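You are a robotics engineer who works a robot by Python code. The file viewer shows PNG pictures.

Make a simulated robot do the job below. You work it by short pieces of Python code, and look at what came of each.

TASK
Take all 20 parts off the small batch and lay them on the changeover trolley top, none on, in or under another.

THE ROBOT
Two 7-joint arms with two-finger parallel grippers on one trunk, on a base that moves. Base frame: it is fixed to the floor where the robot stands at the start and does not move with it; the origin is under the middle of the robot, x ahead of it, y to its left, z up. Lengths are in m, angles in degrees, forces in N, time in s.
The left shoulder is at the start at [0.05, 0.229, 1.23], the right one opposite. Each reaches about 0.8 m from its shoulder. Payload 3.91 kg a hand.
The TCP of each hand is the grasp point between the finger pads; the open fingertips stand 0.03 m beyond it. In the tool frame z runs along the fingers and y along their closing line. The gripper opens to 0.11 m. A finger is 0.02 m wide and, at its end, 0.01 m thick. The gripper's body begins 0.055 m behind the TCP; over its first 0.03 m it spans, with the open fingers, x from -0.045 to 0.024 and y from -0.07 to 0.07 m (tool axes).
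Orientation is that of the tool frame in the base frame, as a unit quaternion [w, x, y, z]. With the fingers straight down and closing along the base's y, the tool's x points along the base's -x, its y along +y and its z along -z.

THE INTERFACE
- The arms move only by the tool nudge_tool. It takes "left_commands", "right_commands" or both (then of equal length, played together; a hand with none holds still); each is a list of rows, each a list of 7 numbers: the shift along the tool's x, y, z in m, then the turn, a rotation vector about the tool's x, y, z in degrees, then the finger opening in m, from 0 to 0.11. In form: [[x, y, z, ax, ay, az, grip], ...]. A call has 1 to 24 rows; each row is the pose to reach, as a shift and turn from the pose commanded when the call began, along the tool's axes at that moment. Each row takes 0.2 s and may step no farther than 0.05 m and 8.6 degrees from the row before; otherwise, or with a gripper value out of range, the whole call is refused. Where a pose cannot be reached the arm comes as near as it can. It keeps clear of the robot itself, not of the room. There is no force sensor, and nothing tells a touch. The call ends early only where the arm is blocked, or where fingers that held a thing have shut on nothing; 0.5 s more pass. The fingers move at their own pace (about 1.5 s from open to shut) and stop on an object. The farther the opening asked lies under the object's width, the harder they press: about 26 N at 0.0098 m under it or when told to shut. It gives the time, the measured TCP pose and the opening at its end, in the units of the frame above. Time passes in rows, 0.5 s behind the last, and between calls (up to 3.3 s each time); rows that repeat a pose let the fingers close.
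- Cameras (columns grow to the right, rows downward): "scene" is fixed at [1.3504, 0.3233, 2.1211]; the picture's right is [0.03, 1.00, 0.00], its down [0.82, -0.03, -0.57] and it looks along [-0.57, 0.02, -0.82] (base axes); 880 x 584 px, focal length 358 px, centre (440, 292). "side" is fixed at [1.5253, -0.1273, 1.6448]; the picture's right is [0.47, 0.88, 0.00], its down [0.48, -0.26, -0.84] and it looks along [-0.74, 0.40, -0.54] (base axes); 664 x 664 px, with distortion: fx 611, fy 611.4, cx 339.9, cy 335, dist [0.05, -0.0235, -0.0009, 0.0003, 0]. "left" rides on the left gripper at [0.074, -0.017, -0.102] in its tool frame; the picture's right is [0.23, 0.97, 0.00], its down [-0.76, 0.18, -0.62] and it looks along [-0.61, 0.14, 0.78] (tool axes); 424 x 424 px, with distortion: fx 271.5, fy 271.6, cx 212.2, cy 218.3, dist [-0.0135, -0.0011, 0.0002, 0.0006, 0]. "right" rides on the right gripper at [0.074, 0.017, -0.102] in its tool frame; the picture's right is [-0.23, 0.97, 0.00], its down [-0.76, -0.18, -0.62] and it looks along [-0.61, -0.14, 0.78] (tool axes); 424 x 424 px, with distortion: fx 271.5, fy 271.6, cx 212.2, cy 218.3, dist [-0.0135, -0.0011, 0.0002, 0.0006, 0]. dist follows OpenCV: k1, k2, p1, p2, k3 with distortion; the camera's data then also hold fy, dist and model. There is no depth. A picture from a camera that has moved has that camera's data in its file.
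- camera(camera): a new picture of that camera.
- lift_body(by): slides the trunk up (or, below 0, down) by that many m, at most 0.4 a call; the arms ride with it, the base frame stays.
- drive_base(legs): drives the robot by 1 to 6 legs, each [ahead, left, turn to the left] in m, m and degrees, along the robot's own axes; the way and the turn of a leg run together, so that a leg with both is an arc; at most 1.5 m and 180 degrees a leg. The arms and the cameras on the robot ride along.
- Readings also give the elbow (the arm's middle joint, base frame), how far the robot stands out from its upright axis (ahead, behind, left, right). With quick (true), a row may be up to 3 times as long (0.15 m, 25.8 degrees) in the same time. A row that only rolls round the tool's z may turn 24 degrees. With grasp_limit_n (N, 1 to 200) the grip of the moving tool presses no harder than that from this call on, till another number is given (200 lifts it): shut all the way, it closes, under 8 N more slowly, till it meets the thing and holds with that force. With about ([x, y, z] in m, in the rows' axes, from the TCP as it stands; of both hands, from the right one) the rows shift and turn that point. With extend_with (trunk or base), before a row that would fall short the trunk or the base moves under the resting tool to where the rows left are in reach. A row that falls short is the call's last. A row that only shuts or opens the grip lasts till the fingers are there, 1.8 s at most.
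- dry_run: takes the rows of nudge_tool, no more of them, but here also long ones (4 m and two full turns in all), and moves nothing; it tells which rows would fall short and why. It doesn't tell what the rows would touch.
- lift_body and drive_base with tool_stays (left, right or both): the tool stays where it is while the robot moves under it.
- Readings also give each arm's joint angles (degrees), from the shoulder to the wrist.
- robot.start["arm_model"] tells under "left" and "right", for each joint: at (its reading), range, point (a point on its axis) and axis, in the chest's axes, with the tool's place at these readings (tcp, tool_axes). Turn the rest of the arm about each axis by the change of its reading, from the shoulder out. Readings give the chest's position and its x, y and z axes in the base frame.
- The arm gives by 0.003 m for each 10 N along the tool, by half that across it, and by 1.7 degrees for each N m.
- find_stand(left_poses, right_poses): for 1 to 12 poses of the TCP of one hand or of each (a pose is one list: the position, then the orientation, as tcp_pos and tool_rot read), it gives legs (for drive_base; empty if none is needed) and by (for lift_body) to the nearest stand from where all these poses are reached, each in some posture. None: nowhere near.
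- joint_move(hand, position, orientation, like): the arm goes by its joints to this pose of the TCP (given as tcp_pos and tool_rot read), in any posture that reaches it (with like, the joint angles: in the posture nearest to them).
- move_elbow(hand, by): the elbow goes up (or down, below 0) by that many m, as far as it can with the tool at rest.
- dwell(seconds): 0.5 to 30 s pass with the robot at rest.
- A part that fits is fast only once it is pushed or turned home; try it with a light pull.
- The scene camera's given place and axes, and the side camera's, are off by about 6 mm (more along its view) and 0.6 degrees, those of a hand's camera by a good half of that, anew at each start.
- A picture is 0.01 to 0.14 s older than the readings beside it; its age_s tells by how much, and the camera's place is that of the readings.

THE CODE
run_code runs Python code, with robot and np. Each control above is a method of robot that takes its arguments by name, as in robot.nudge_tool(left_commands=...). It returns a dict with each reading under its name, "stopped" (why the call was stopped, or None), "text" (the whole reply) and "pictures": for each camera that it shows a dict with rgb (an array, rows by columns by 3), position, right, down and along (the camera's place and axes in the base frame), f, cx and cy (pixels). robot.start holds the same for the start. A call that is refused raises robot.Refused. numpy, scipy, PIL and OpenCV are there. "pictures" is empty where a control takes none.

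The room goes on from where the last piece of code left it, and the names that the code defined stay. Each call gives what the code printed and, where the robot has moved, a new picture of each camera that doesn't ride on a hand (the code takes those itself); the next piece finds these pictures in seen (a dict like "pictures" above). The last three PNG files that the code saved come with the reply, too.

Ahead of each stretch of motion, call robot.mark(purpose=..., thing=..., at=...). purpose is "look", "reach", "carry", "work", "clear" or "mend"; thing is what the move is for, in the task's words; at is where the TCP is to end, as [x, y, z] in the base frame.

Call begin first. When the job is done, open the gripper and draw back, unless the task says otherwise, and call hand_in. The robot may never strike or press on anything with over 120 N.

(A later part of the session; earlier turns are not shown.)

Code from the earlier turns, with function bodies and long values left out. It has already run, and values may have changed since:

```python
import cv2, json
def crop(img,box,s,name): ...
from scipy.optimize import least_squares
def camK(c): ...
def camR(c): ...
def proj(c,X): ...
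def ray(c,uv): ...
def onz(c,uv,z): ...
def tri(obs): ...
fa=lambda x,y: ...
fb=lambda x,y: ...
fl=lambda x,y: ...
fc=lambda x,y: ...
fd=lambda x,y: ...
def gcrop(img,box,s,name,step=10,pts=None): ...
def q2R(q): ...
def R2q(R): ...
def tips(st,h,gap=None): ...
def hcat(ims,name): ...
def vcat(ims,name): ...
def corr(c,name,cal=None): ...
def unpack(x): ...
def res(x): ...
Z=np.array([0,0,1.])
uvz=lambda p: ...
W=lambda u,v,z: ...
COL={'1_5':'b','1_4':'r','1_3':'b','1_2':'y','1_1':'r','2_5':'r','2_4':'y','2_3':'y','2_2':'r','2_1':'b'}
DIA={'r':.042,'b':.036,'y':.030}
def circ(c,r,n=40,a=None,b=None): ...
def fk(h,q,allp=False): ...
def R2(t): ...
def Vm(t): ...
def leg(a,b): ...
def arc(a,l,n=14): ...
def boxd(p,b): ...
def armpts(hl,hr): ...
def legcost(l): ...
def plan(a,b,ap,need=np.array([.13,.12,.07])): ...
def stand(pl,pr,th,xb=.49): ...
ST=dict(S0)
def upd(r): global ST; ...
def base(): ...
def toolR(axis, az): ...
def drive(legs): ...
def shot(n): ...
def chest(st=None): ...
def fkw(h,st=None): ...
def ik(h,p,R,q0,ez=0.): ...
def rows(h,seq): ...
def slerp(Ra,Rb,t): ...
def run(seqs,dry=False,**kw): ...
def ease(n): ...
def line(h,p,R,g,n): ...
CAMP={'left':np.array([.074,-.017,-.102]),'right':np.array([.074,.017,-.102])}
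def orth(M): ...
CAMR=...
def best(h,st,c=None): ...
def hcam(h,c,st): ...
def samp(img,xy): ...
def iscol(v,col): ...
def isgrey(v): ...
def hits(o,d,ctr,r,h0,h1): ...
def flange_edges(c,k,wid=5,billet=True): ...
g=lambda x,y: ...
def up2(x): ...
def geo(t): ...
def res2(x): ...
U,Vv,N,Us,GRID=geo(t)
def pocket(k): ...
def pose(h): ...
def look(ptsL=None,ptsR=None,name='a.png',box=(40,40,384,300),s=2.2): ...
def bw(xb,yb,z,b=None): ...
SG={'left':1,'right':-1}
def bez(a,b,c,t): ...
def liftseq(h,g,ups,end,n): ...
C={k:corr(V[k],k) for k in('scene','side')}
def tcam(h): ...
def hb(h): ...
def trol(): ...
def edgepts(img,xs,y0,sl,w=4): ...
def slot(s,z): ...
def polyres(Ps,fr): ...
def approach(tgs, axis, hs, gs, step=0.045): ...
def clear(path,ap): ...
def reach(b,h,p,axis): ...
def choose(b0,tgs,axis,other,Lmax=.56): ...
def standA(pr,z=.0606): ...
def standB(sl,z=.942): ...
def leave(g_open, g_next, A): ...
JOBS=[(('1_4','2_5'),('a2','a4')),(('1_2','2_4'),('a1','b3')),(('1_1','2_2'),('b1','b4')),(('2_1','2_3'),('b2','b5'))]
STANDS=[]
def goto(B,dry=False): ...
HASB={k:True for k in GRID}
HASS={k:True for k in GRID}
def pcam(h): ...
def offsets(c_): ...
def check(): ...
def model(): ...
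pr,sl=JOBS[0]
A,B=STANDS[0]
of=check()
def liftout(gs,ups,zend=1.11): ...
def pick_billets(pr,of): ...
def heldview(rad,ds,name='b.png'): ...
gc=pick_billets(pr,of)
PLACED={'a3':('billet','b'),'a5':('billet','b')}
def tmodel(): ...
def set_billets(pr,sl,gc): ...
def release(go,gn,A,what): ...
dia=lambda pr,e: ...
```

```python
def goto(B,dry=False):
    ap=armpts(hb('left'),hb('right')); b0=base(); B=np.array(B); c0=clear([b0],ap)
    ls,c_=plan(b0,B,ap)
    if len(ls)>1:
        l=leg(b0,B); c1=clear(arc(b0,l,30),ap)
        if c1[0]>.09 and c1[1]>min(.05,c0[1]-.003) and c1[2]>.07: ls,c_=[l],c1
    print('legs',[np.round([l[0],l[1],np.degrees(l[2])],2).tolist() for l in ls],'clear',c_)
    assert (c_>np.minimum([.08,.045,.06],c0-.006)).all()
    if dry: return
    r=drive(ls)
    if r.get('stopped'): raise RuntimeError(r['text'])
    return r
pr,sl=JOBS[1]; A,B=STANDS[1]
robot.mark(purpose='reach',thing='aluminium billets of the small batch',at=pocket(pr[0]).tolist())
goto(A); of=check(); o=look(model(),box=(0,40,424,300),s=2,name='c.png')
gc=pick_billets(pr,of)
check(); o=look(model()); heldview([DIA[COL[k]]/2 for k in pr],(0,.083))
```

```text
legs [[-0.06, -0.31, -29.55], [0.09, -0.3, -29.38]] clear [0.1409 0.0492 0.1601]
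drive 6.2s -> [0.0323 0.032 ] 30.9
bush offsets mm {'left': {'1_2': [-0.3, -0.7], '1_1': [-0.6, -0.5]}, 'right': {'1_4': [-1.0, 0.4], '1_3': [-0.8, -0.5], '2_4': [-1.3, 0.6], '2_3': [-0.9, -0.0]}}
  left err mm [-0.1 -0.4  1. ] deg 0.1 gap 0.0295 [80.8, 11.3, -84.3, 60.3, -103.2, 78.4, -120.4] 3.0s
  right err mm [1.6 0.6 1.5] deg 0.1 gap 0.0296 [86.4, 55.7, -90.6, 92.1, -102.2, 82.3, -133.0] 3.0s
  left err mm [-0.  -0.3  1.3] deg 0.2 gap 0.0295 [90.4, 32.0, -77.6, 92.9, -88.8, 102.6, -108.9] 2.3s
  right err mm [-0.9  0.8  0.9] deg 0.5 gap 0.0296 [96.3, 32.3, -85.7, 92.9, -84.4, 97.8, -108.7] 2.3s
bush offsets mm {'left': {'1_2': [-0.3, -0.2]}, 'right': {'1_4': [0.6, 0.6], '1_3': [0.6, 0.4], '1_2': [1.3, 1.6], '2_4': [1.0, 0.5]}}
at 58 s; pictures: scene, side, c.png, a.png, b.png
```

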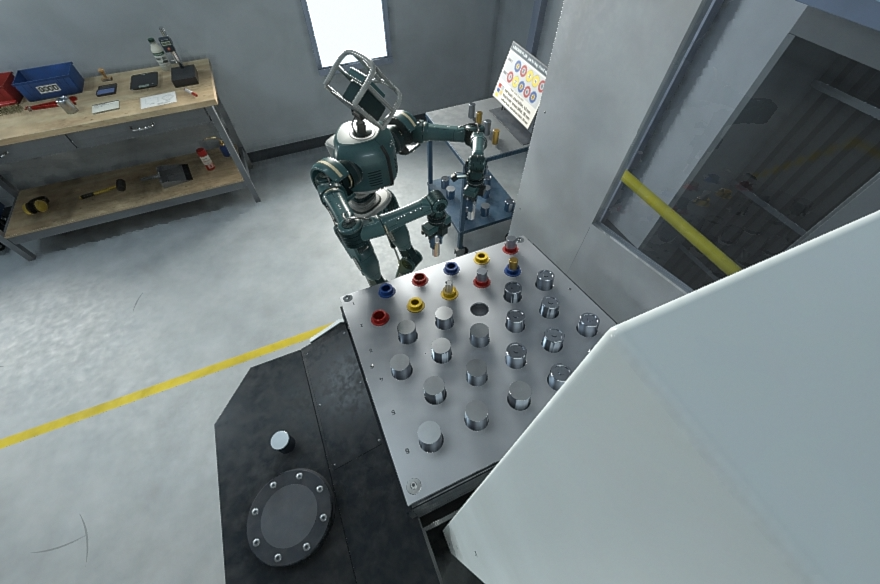

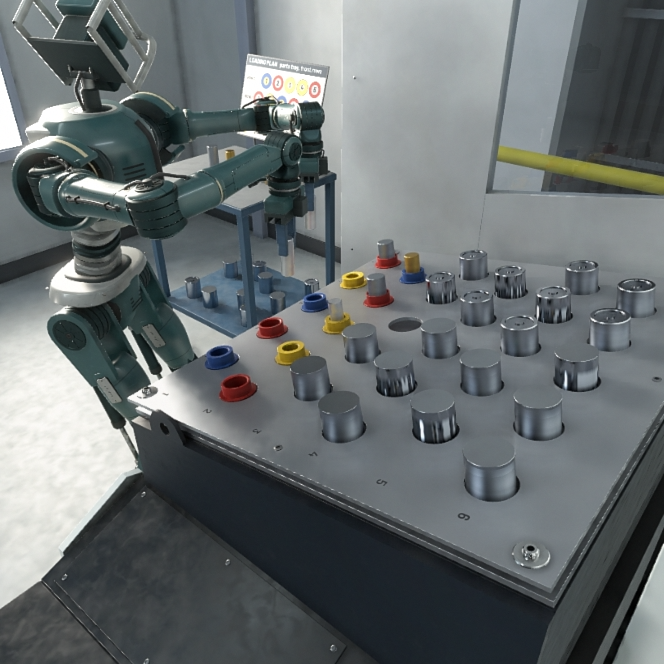

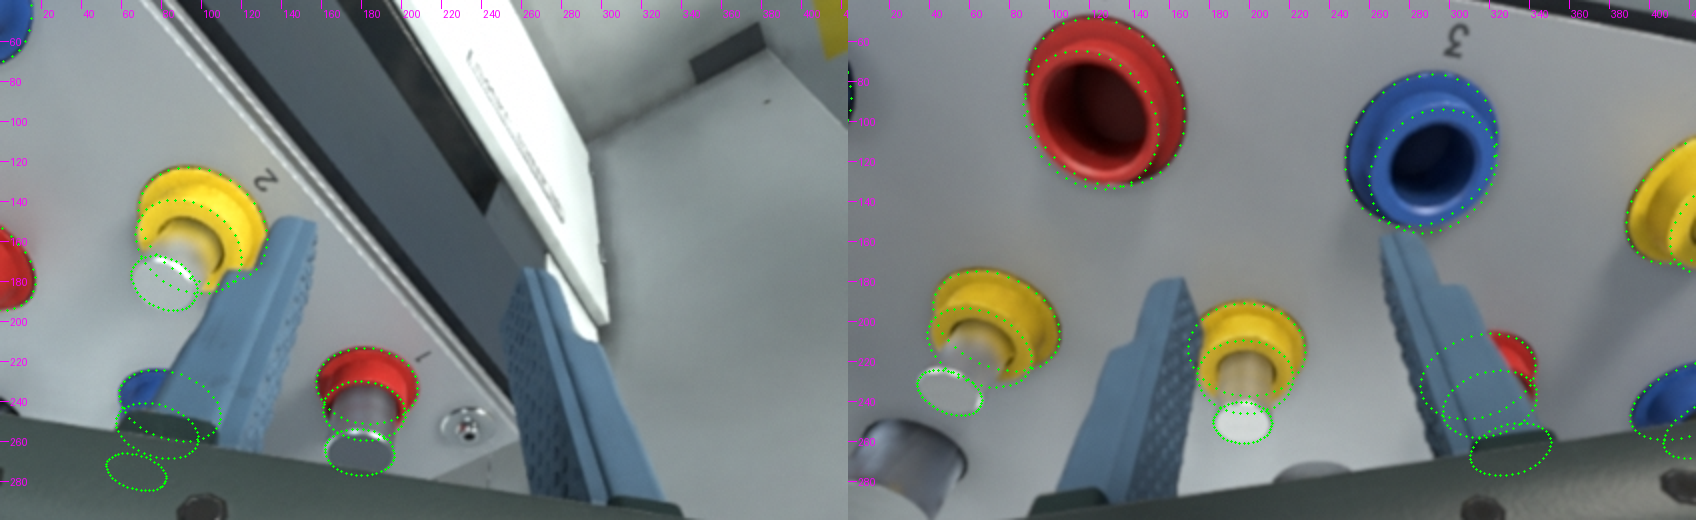

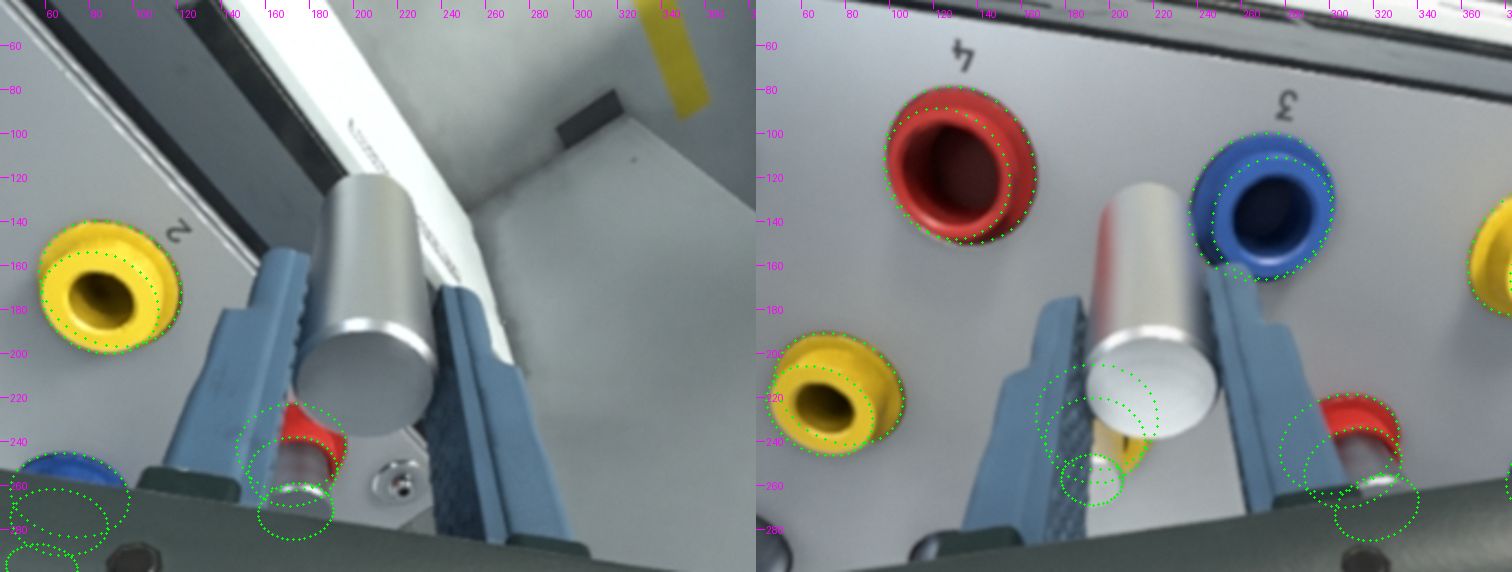

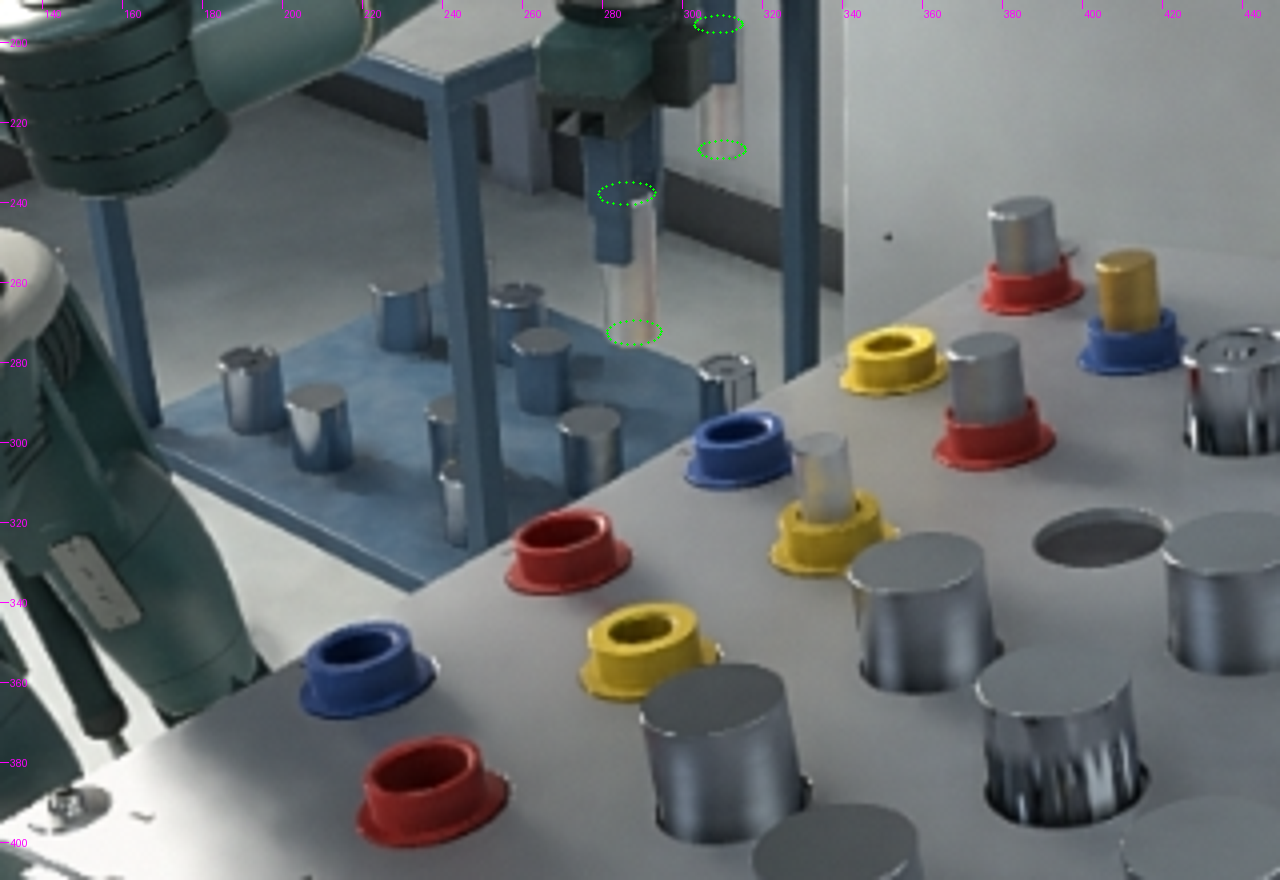

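```python
goto(B); set_billets(pr,sl,gc)
release(dia(pr,.02),dia(JOBS[2][0],.022),STANDS[2][0],'aluminium billets')
o=look(tmodel(),box=(0,20,424,300),s=2)
```

```text
legs [[-0.11, 0.66, 54.27]] clear [0.1023 0.0814 0.1757]
drive 6.2s -> [-0.5567  0.277 ] 84.7
  left err mm [ 0.  -0.9  1.8] deg 0.3 gap 0.0295 [77.6, 23.6, -83.9, 51.2, -99.4, 83.8, -142.4] 2.1s
  right err mm [-0.3 -0.2  2.8] deg 0.2 gap 0.0296 [81.0, 9.7, -93.0, 57.1, -94.9, 81.5, -121.9] 2.1s
z [np.float64(0.943147027703366), np.float64(0.9440706216390409)]
  left err mm [-1.4  0.1 -1.9] deg 0.3 gap 0.0644 [85.8, 39.0, -77.3, 103.5, -96.9, 91.2, -106.6] 2.5s
  right err mm [-0.7  0.1 -3.4] deg 0.4 gap 0.0645 [95.9, 34.4, -90.4, 102.0, -95.8, 93.5, -102.8] 2.5s
at 69 s; pictures: scene, side, a.png
```

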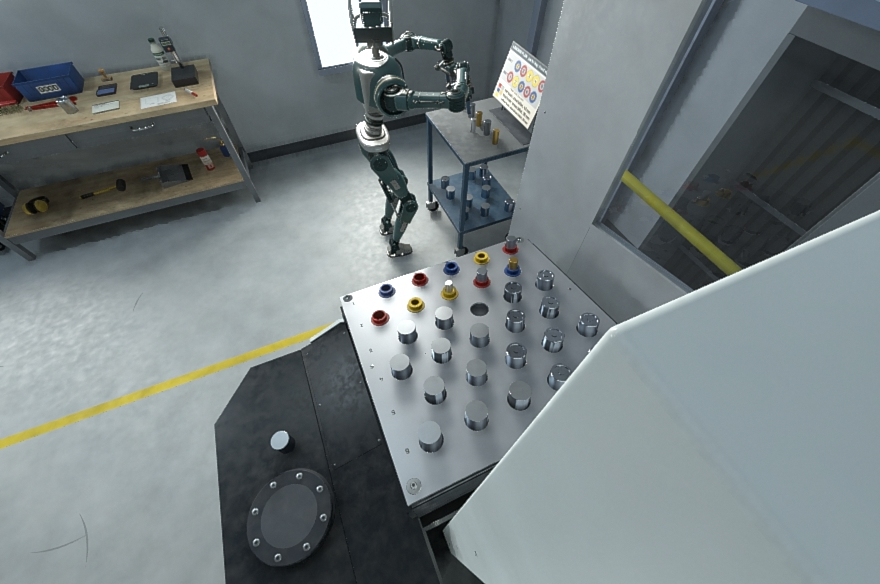

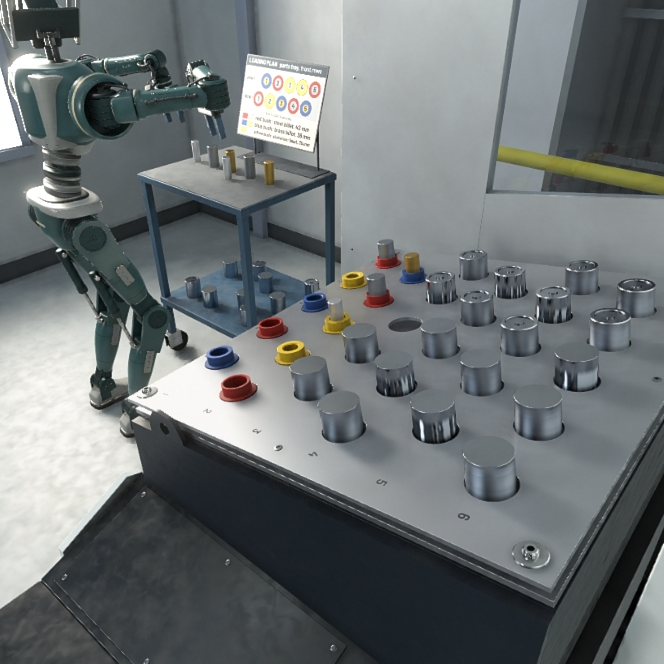

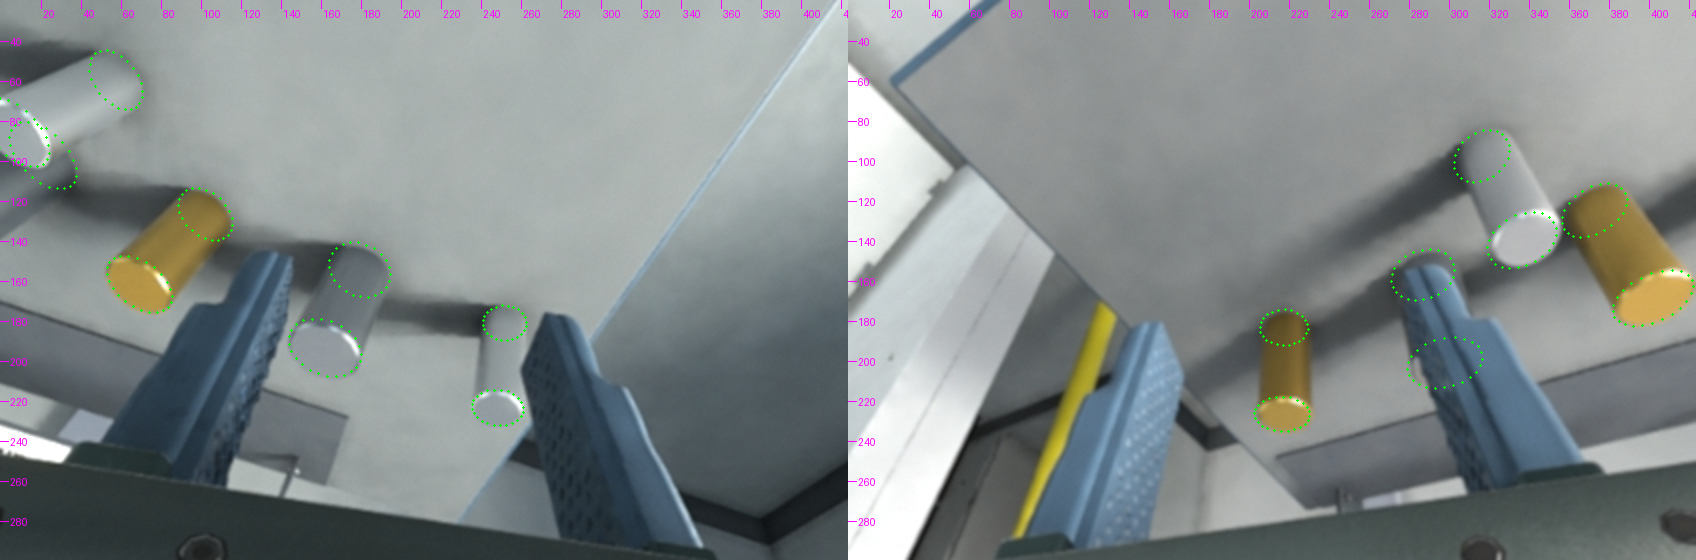

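```python
pr,sl=JOBS[2]; A,B=STANDS[2]
robot.mark(purpose='reach',thing='steel billets of the small batch',at=pocket(pr[0]).tolist())
goto(A); of=check()
gc=pick_billets(pr,of)
check(); o=look(model())
```

```text
legs [[0.01, -0.33, -26.65], [0.16, -0.29, -26.58]] clear [0.1125 0.0818 0.182 ]
drive 6.4s -> [0.0602 0.095 ] 31.5
bush offsets mm {'left': {'1_2': [-1.1, 0.1], '1_1': [-1.1, 0.0]}, 'right': {'1_3': [-0.9, -0.5], '1_2': [-0.4, -0.3], '2_3': [-0.7, -0.1]}}
  left err mm [-1.1  0.3 -0.9] deg 0.2 gap 0.0415 [79.6, 19.9, -81.6, 60.9, -102.6, 78.4, -129.0] 2.6s
  right err mm [0.2 0.6 0.5] deg 0.3 gap 0.0418 [88.2, 17.2, -93.2, 60.8, -100.3, 83.3, -125.8] 2.6s
  left err mm [ 2.3 -2.2 -0.6] deg 0.4 gap 0.0415 [92.2, 31.9, -79.6, 93.2, -87.2, 101.7, -108.2] 2.8s
  right err mm [-1.5  0.2  0.4] deg 0.2 gap 0.0418 [95.8, 33.0, -84.4, 94.1, -84.6, 98.2, -108.3] 2.8s
bush offsets mm {'left': {'1_2': [-0.1, -0.0], '2_1': [-0.2, -0.1]}, 'right': {'1_4': [0.1, 0.6], '1_3': [-0.0, 0.3], '1_2': [0.6, 0.8], '2_1': [0.4, 1.2]}}
at 81 s; pictures: scene, side, a.png
```

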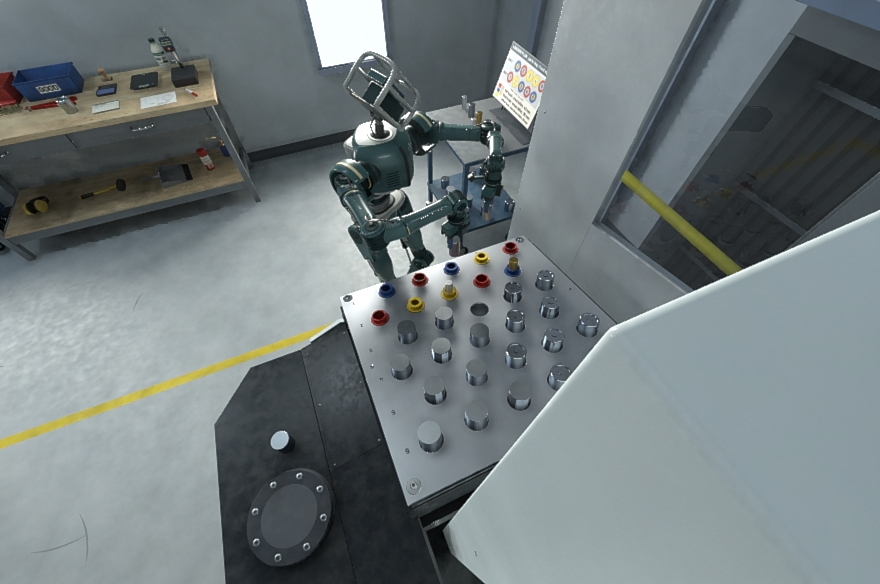

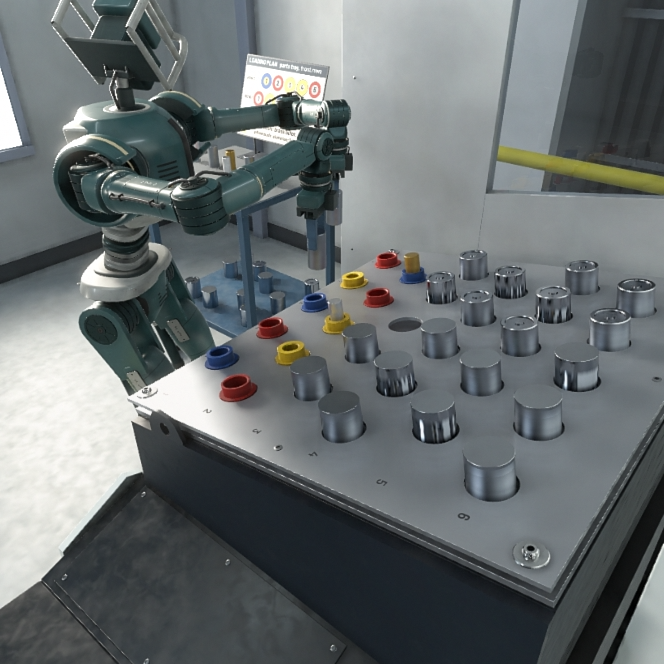

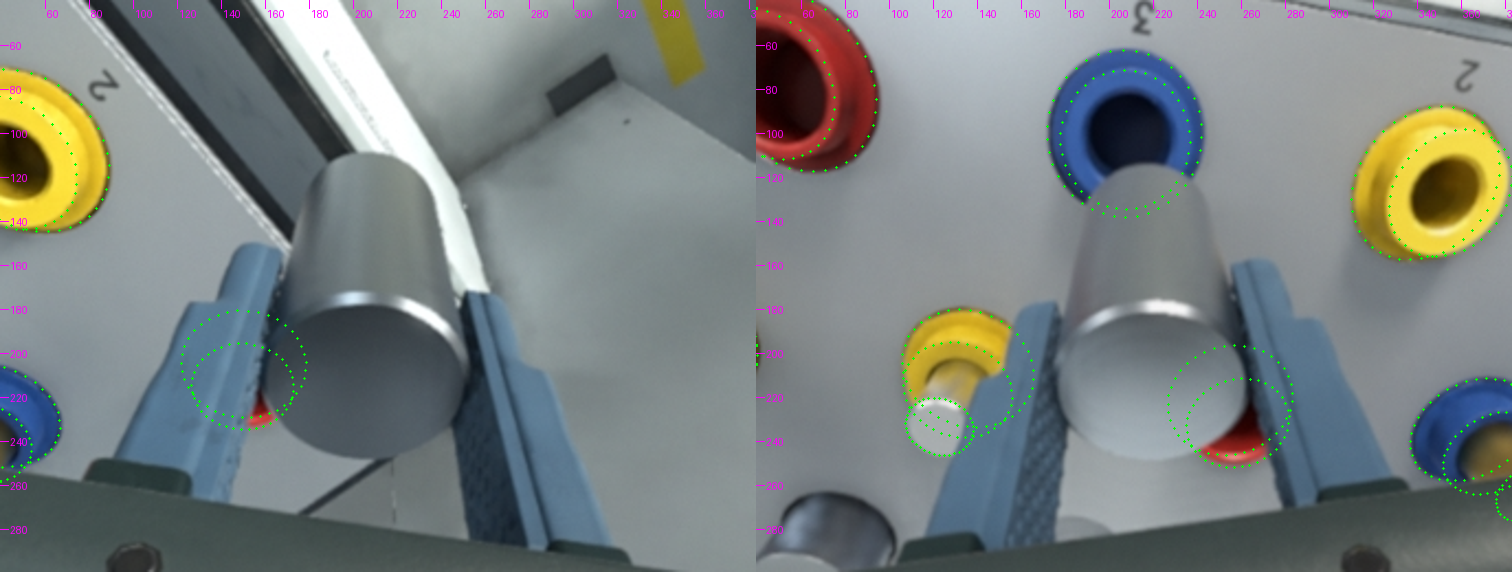

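```python
goto(B); set_billets(pr,sl,gc)
release(dia(pr,.02),dia(JOBS[3][0],.022),STANDS[3][0],'steel billets')
o=look(tmodel(),box=(0,20,424,300),s=2)
```

```text
legs [[-0.11, 0.22, 30.63], [0.02, 0.25, 30.73]] clear [0.1139 0.0835 0.2288]
drive 5.0s -> [-0.4078  0.2373] 93.1
  left err mm [-1.2 -2.3  1.3] deg 0.1 gap 0.0415 [78.5, 24.8, -85.5, 52.0, -98.0, 83.3, -142.8] 2.0s
  right err mm [-1.8 -0.7  3.1] deg 0.2 gap 0.0418 [80.9, 11.9, -91.4, 52.0, -95.1, 81.9, -129.6] 2.0s
z [np.float64(0.9415959750045212), np.float64(0.9433889034756986)]
  left err mm [ 0.3  2.9 -1.3] deg 0.3 gap 0.0578 [89.1, 37.3, -80.8, 103.7, -98.4, 93.4, -104.0] 3.3s
  right err mm [ 0.8  2.4 -3.5] deg 0.3 gap 0.0518 [93.9, 37.0, -87.3, 103.8, -96.5, 90.7, -103.3] 3.3s
at 91 s; pictures: scene, side, a.png
```

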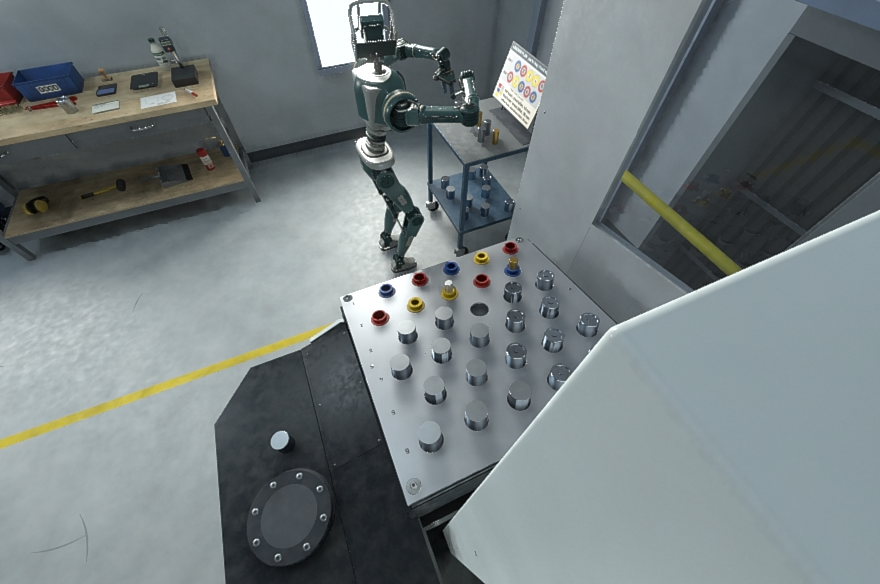

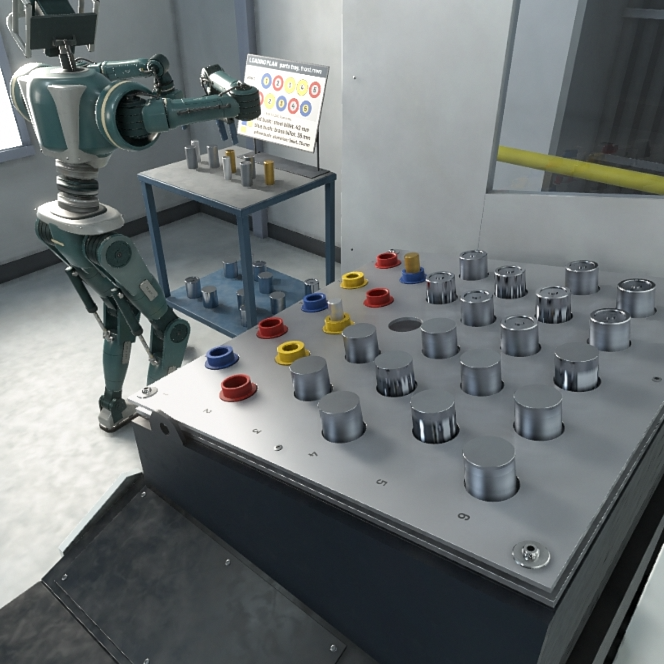

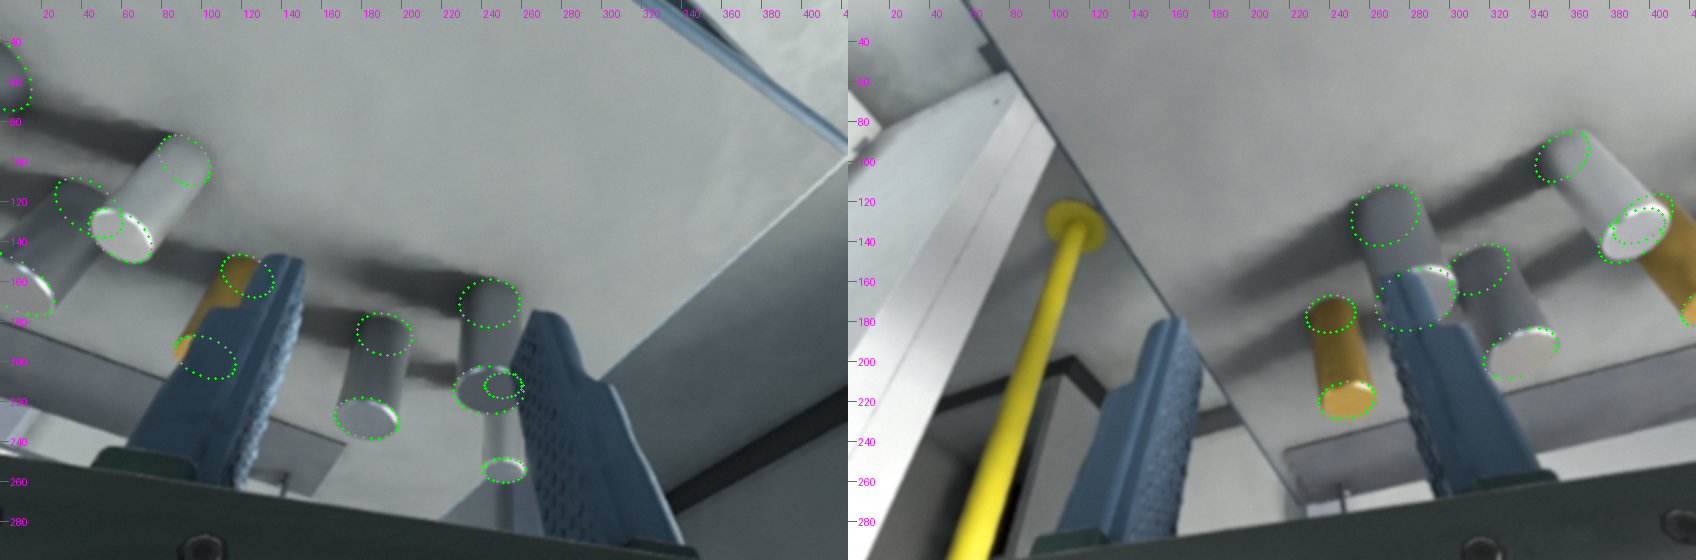

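```python
pr,sl=JOBS[3]; A,B=STANDS[3]
robot.mark(purpose='reach',thing='brass and aluminium billets of the small batch',at=pocket(pr[0]).tolist())
goto(A); of=check()
gc=pick_billets(pr,of)
check(); o=look(model())
s_=robot.camera(camera='side')['pictures']['side']
gcrop(s_['rgb'],(195,305,325,410),9,'b.png',10,proj(C['side'],model()))
```

```text
legs [[0.04, -0.32, -60.19], [0.17, -0.02, -27.58]] clear [0.1101 0.1015 0.2091]
drive 4.8s -> [0.0431 0.1713] 5.7
bush offsets mm {'left': {'1_2': [-0.7, 0.3], '1_1': [-0.3, 0.8], '2_1': [-0.2, 0.3]}, 'right': {'1_5': [0.4, 0.5], '1_4': [0.1, 0.4], '2_5': [0.4, -0.1]}}
  left err mm [ 1.8  0.1 -1. ] deg 0.1 gap 0.0355 [83.1, 29.0, -82.9, 60.9, -102.0, 80.5, -137.9] 2.9s
  right err mm [ 0.9 -0.4  1.1] deg 0.1 gap 0.0295 [87.1, 13.3, -90.7, 62.8, -101.1, 81.3, -119.4] 2.9s
  left err mm [-1.  -1.1  0.5] deg 0.2 gap 0.0356 [91.3, 32.3, -78.3, 93.8, -87.9, 102.1, -108.4] 2.9s
  right err mm [ 1.1  0.2 -0.7] deg 0.2 gap 0.0295 [94.6, 32.9, -83.2, 93.6, -85.3, 98.9, -108.5] 2.9s
bush offsets mm {'left': {'1_3': [-0.3, -0.5], '1_1': [0.0, -0.8]}, 'right': {'1_5': [1.0, -0.7], '1_4': [0.7, -0.5], '1_3': [1.0, -0.5], '2_5': [1.3, -1.5], '2_3': [0.9, -0.0]}}
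at 102 s; pictures: scene, side, a.png, b.png
```

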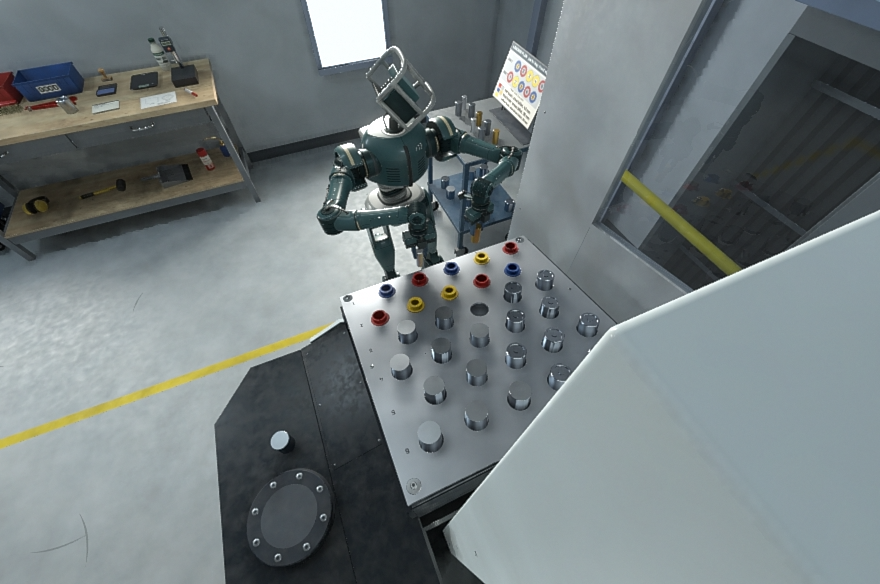

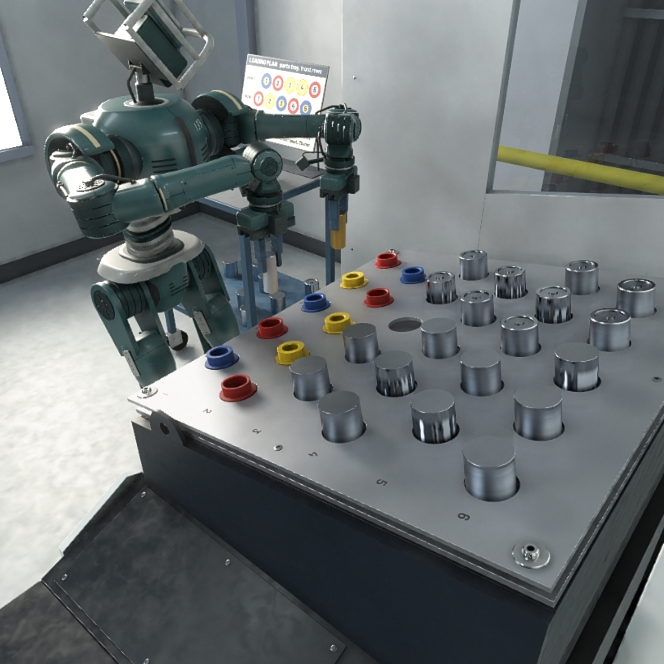

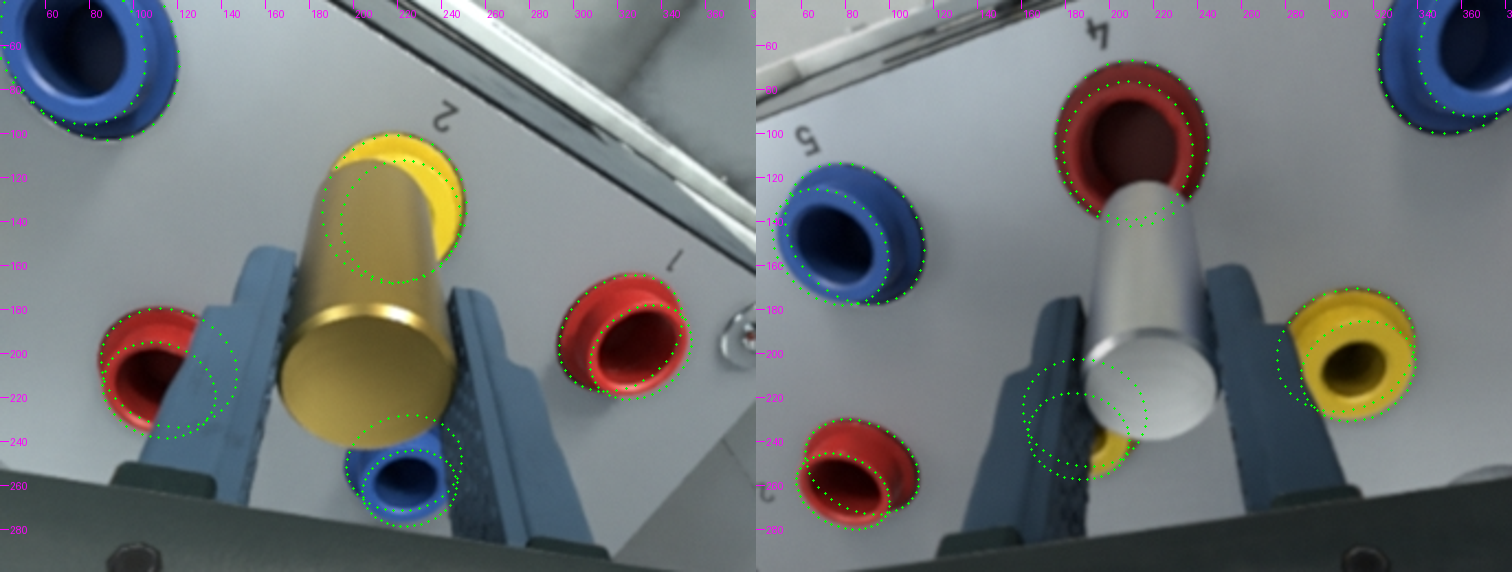

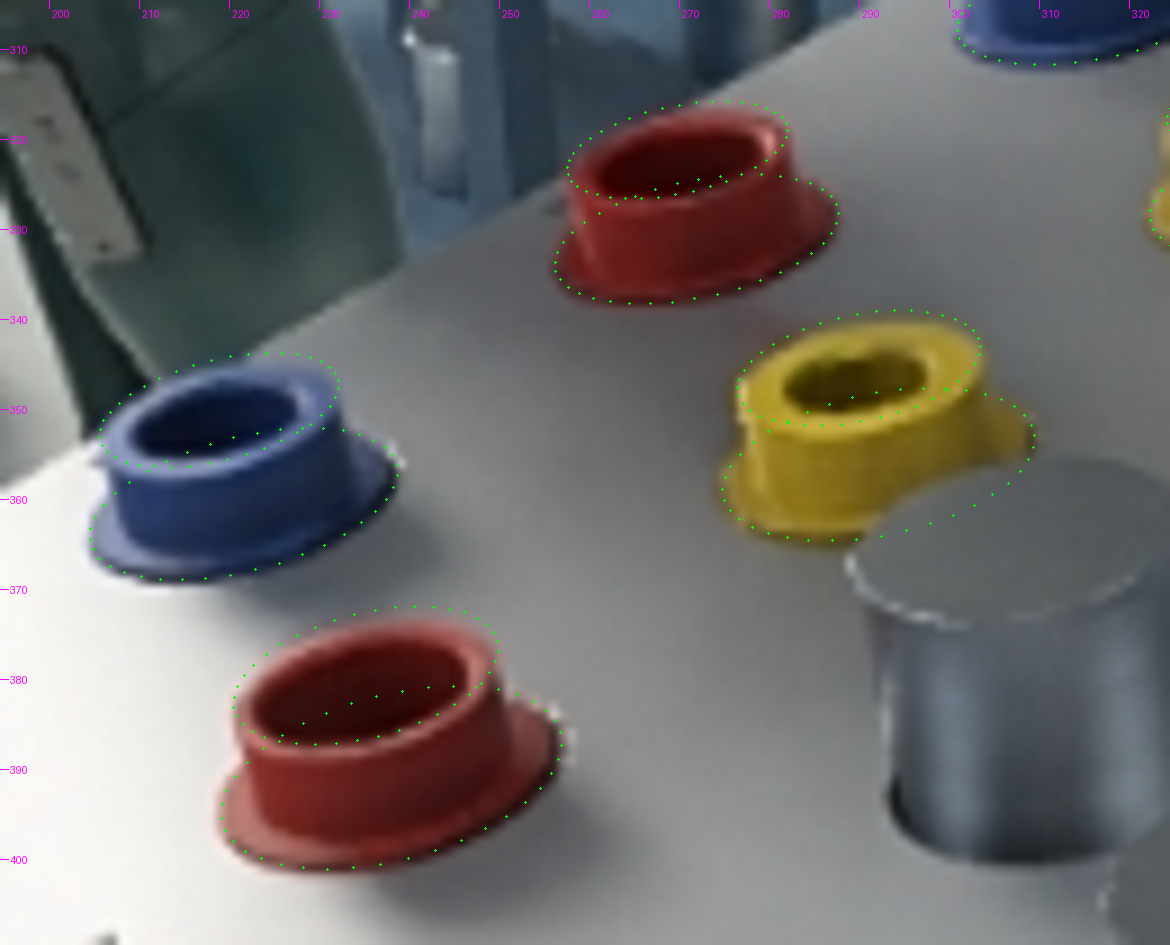

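```python
JB=[(('1_3','1_5'),('c3','c5')),(('1_4','2_5'),('c2','c4')),(('1_2','2_4'),('c1','d3')),(('1_1','2_2'),('d1','d4')),(('2_1','2_3'),('d2','d5'))]
SB=[(standA(p_,.036),standB(s_,.918)) for p_,s_ in JB]
goto(B); set_billets(pr,sl,gc)
release(dia(pr,.02),[.076,.076],SB[0][0],'brass and aluminium billets')
o=look(tmodel(),box=(0,20,424,300),s=2)
```

```text
stand [-0.013  0.02 ] 18.0 [[0.54, 8.0], [0.41, 47.88]] [0.252  0.1579 0.5749]
stand [-0.339  0.208] 91.8 [[0.54, 19.24], [0.55, 8.06]] [0.223  0.1525 0.2684]
stand [-0.007 -0.07 ] 14.3 [[0.52, 8.03], [0.54, 24.99]] [0.3541 0.1523 0.6802]
stand [-0.441  0.207] 92.3 [[0.54, 19.01], [0.55, 8.02]] [0.2617 0.1527 0.2678]
stand [0.006 0.031] 22.0 [[0.54, 16.79], [0.52, 33.92]] [0.23   0.1393 0.5482]
stand [-0.446  0.197] 92.9 [[0.55, 27.15], [0.51, 8.17]] [0.2713 0.1628 0.2766]
stand [0.071 0.095] 31.5 [[0.54, 17.49], [0.54, 13.63]] [0.1501 0.0741 0.4729]
stand [-0.424  0.199] 83.5 [[0.44, 52.44], [0.52, 8.0]] [0.2934 0.1605 0.2682]
stand [0.051 0.165] 5.5 [[0.54, 27.08], [0.54, 8.43]] [0.156  0.0938 0.597 ]
stand [-0.324  0.204] 82.5 [[0.43, 53.93], [0.51, 8.01]] [0.2099 0.1558 0.2622]
legs [[-0.17, 0.02, 31.78], [0.02, 0.23, 54.86]] clear [0.11   0.1005 0.2265]
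drive 4.7s -> [-0.3189  0.2346] 93.5
  left err mm [ 0.4  0.3 -0. ] deg 0.3 gap 0.0356 [78.3, 21.3, -84.8, 48.6, -98.9, 83.5, -142.4] 2.2s
  right err mm [-0.8  0.6  1.4] deg 0.3 gap 0.0295 [80.3, 13.6, -90.2, 52.0, -95.9, 82.3, -131.5] 2.2s
z [np.float64(0.9404528737770069), np.float64(0.9426636866060494)]
  left err mm [-2.7 -3.2  1.2] deg 0.4 gap 0.0754 [87.7, 40.0, -78.6, 105.3, -97.2, 92.1, -105.3] 2.6s
  right err mm [-0.8 -1.6 -1.7] deg 0.5 gap 0.0763 [93.8, 34.6, -86.9, 102.6, -96.9, 93.8, -102.3] 2.6s
at 111 s; pictures: scene, side, a.png
```

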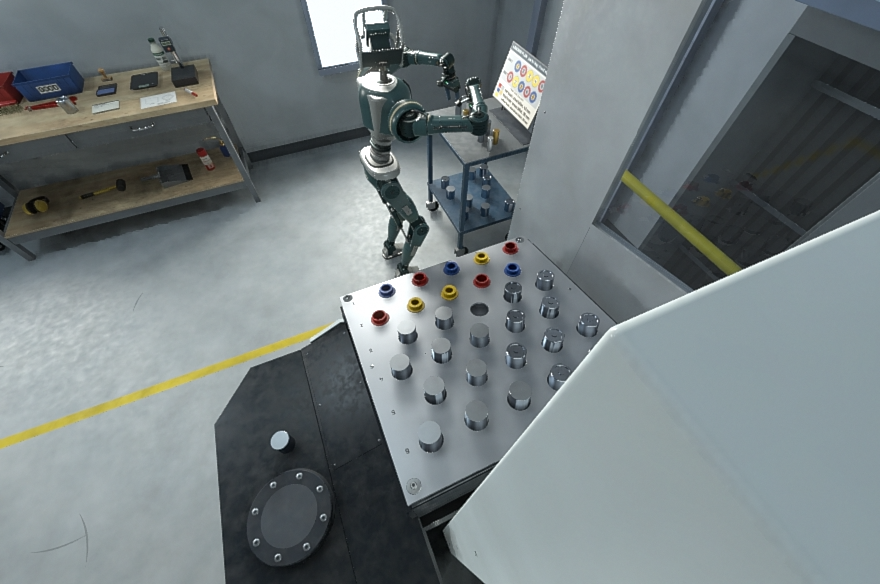

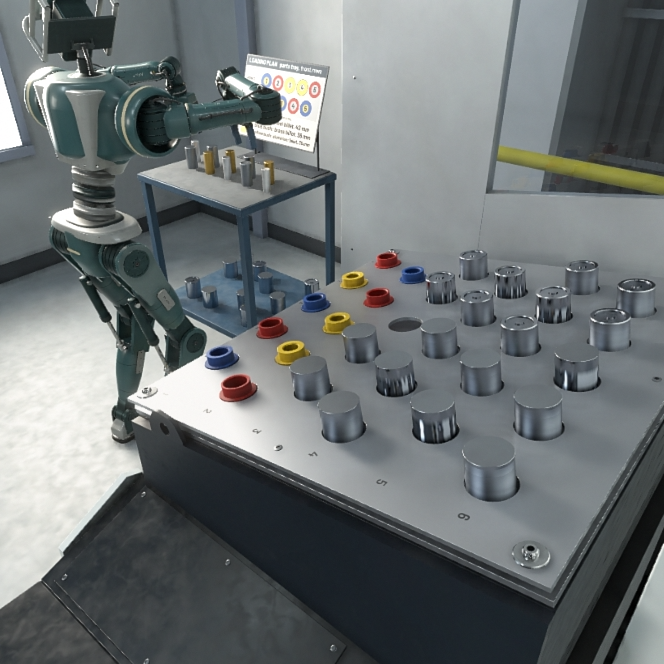

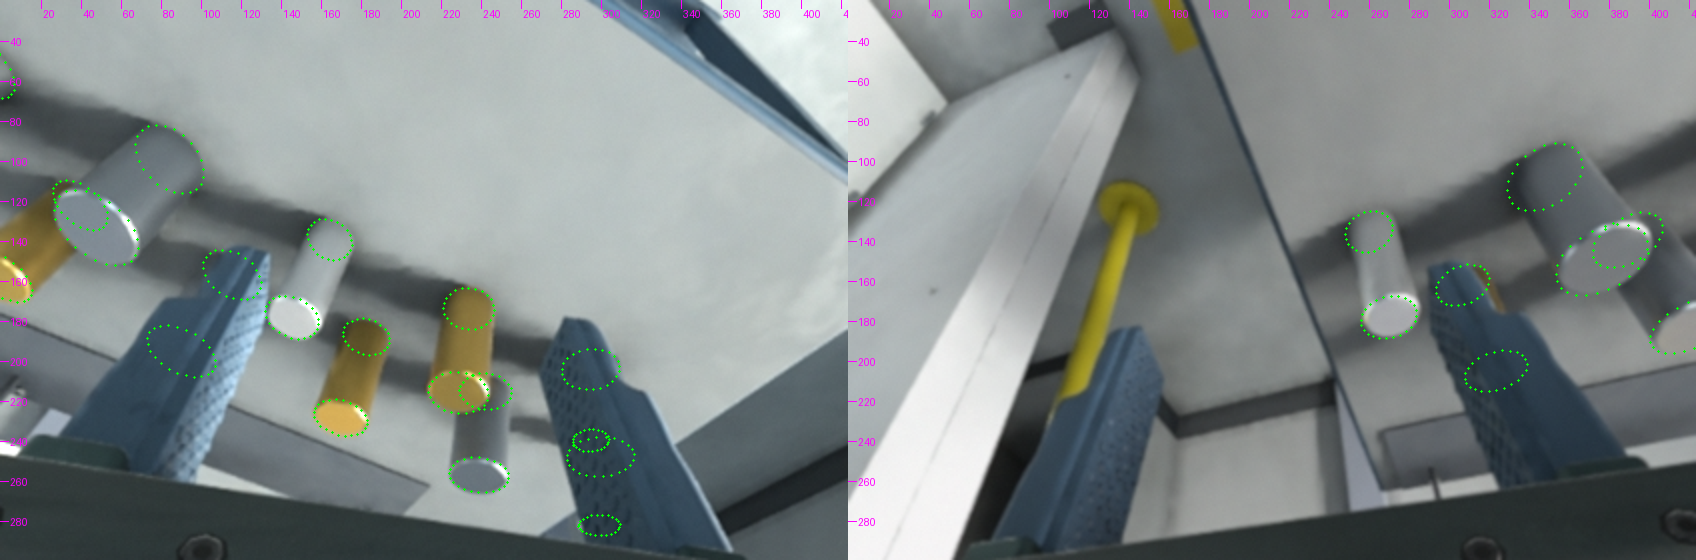

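```python
HB=.036; GH={}
def grip_bushes(pr,of):
    hd=np.degrees(base()[2]); tg={}
    for h,k in zip(SG,pr):
        d=np.array(of[h].get(k,np.median(list(of[h].values()) or [[0,0]],axis=0)))/1000; assert np.abs(d).max()<.004
        tg[h]=(GRID[k]+N*HB+.7*(Us*d[0]+Vv*d[1]),toolR(N,hd+10*SG[h]))
    sq=approach(tg,N,[.05,.022,.006,0],{h:.076 for h in SG})
    for h in SG: sq[h].append((*tg[h],.043))
    run(sq)
    for h,k in zip(SG,pr): GH[h]=(pose(h)[0]-GRID[k])@N
    print('grip heights',GH)
pr,sl=JB[0]; A,B=SB[0]
robot.mark(purpose='reach',thing='blue bushes of the small batch',at=(GRID[pr[0]]+N*HB).tolist())
goto(A); of=check(); grip_bushes(pr,of); o=look(model())
```

```text
legs [[-0.01, -0.4, -75.58]] clear [0.101  0.1251 0.2268]
drive 4.2s -> [-0.0111  0.0174] 17.1
bush offsets mm {'left': {'1_3': [-0.1, -0.9], '1_2': [-0.1, -0.4]}, 'right': {'1_5': [0.0, 0.4], '1_4': [0.0, 0.3], '2_4': [0.6, 0.3]}}
  left err mm [ 0.2  0.3 -0.8] deg 0.4 gap 0.0532 [78.8, 13.8, -86.5, 67.5, -107.2, 77.7, -115.2] 3.3s
  right err mm [ 2.2 -0.6 -0.5] deg 0.2 gap 0.053 [80.7, 48.4, -92.1, 100.9, -108.3, 78.9, -115.4] 3.3s
grip heights {'left': np.float64(0.03514359690330178), 'right': np.float64(0.03507258387365451)}
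at 119 s; pictures: scene, side, a.png
```

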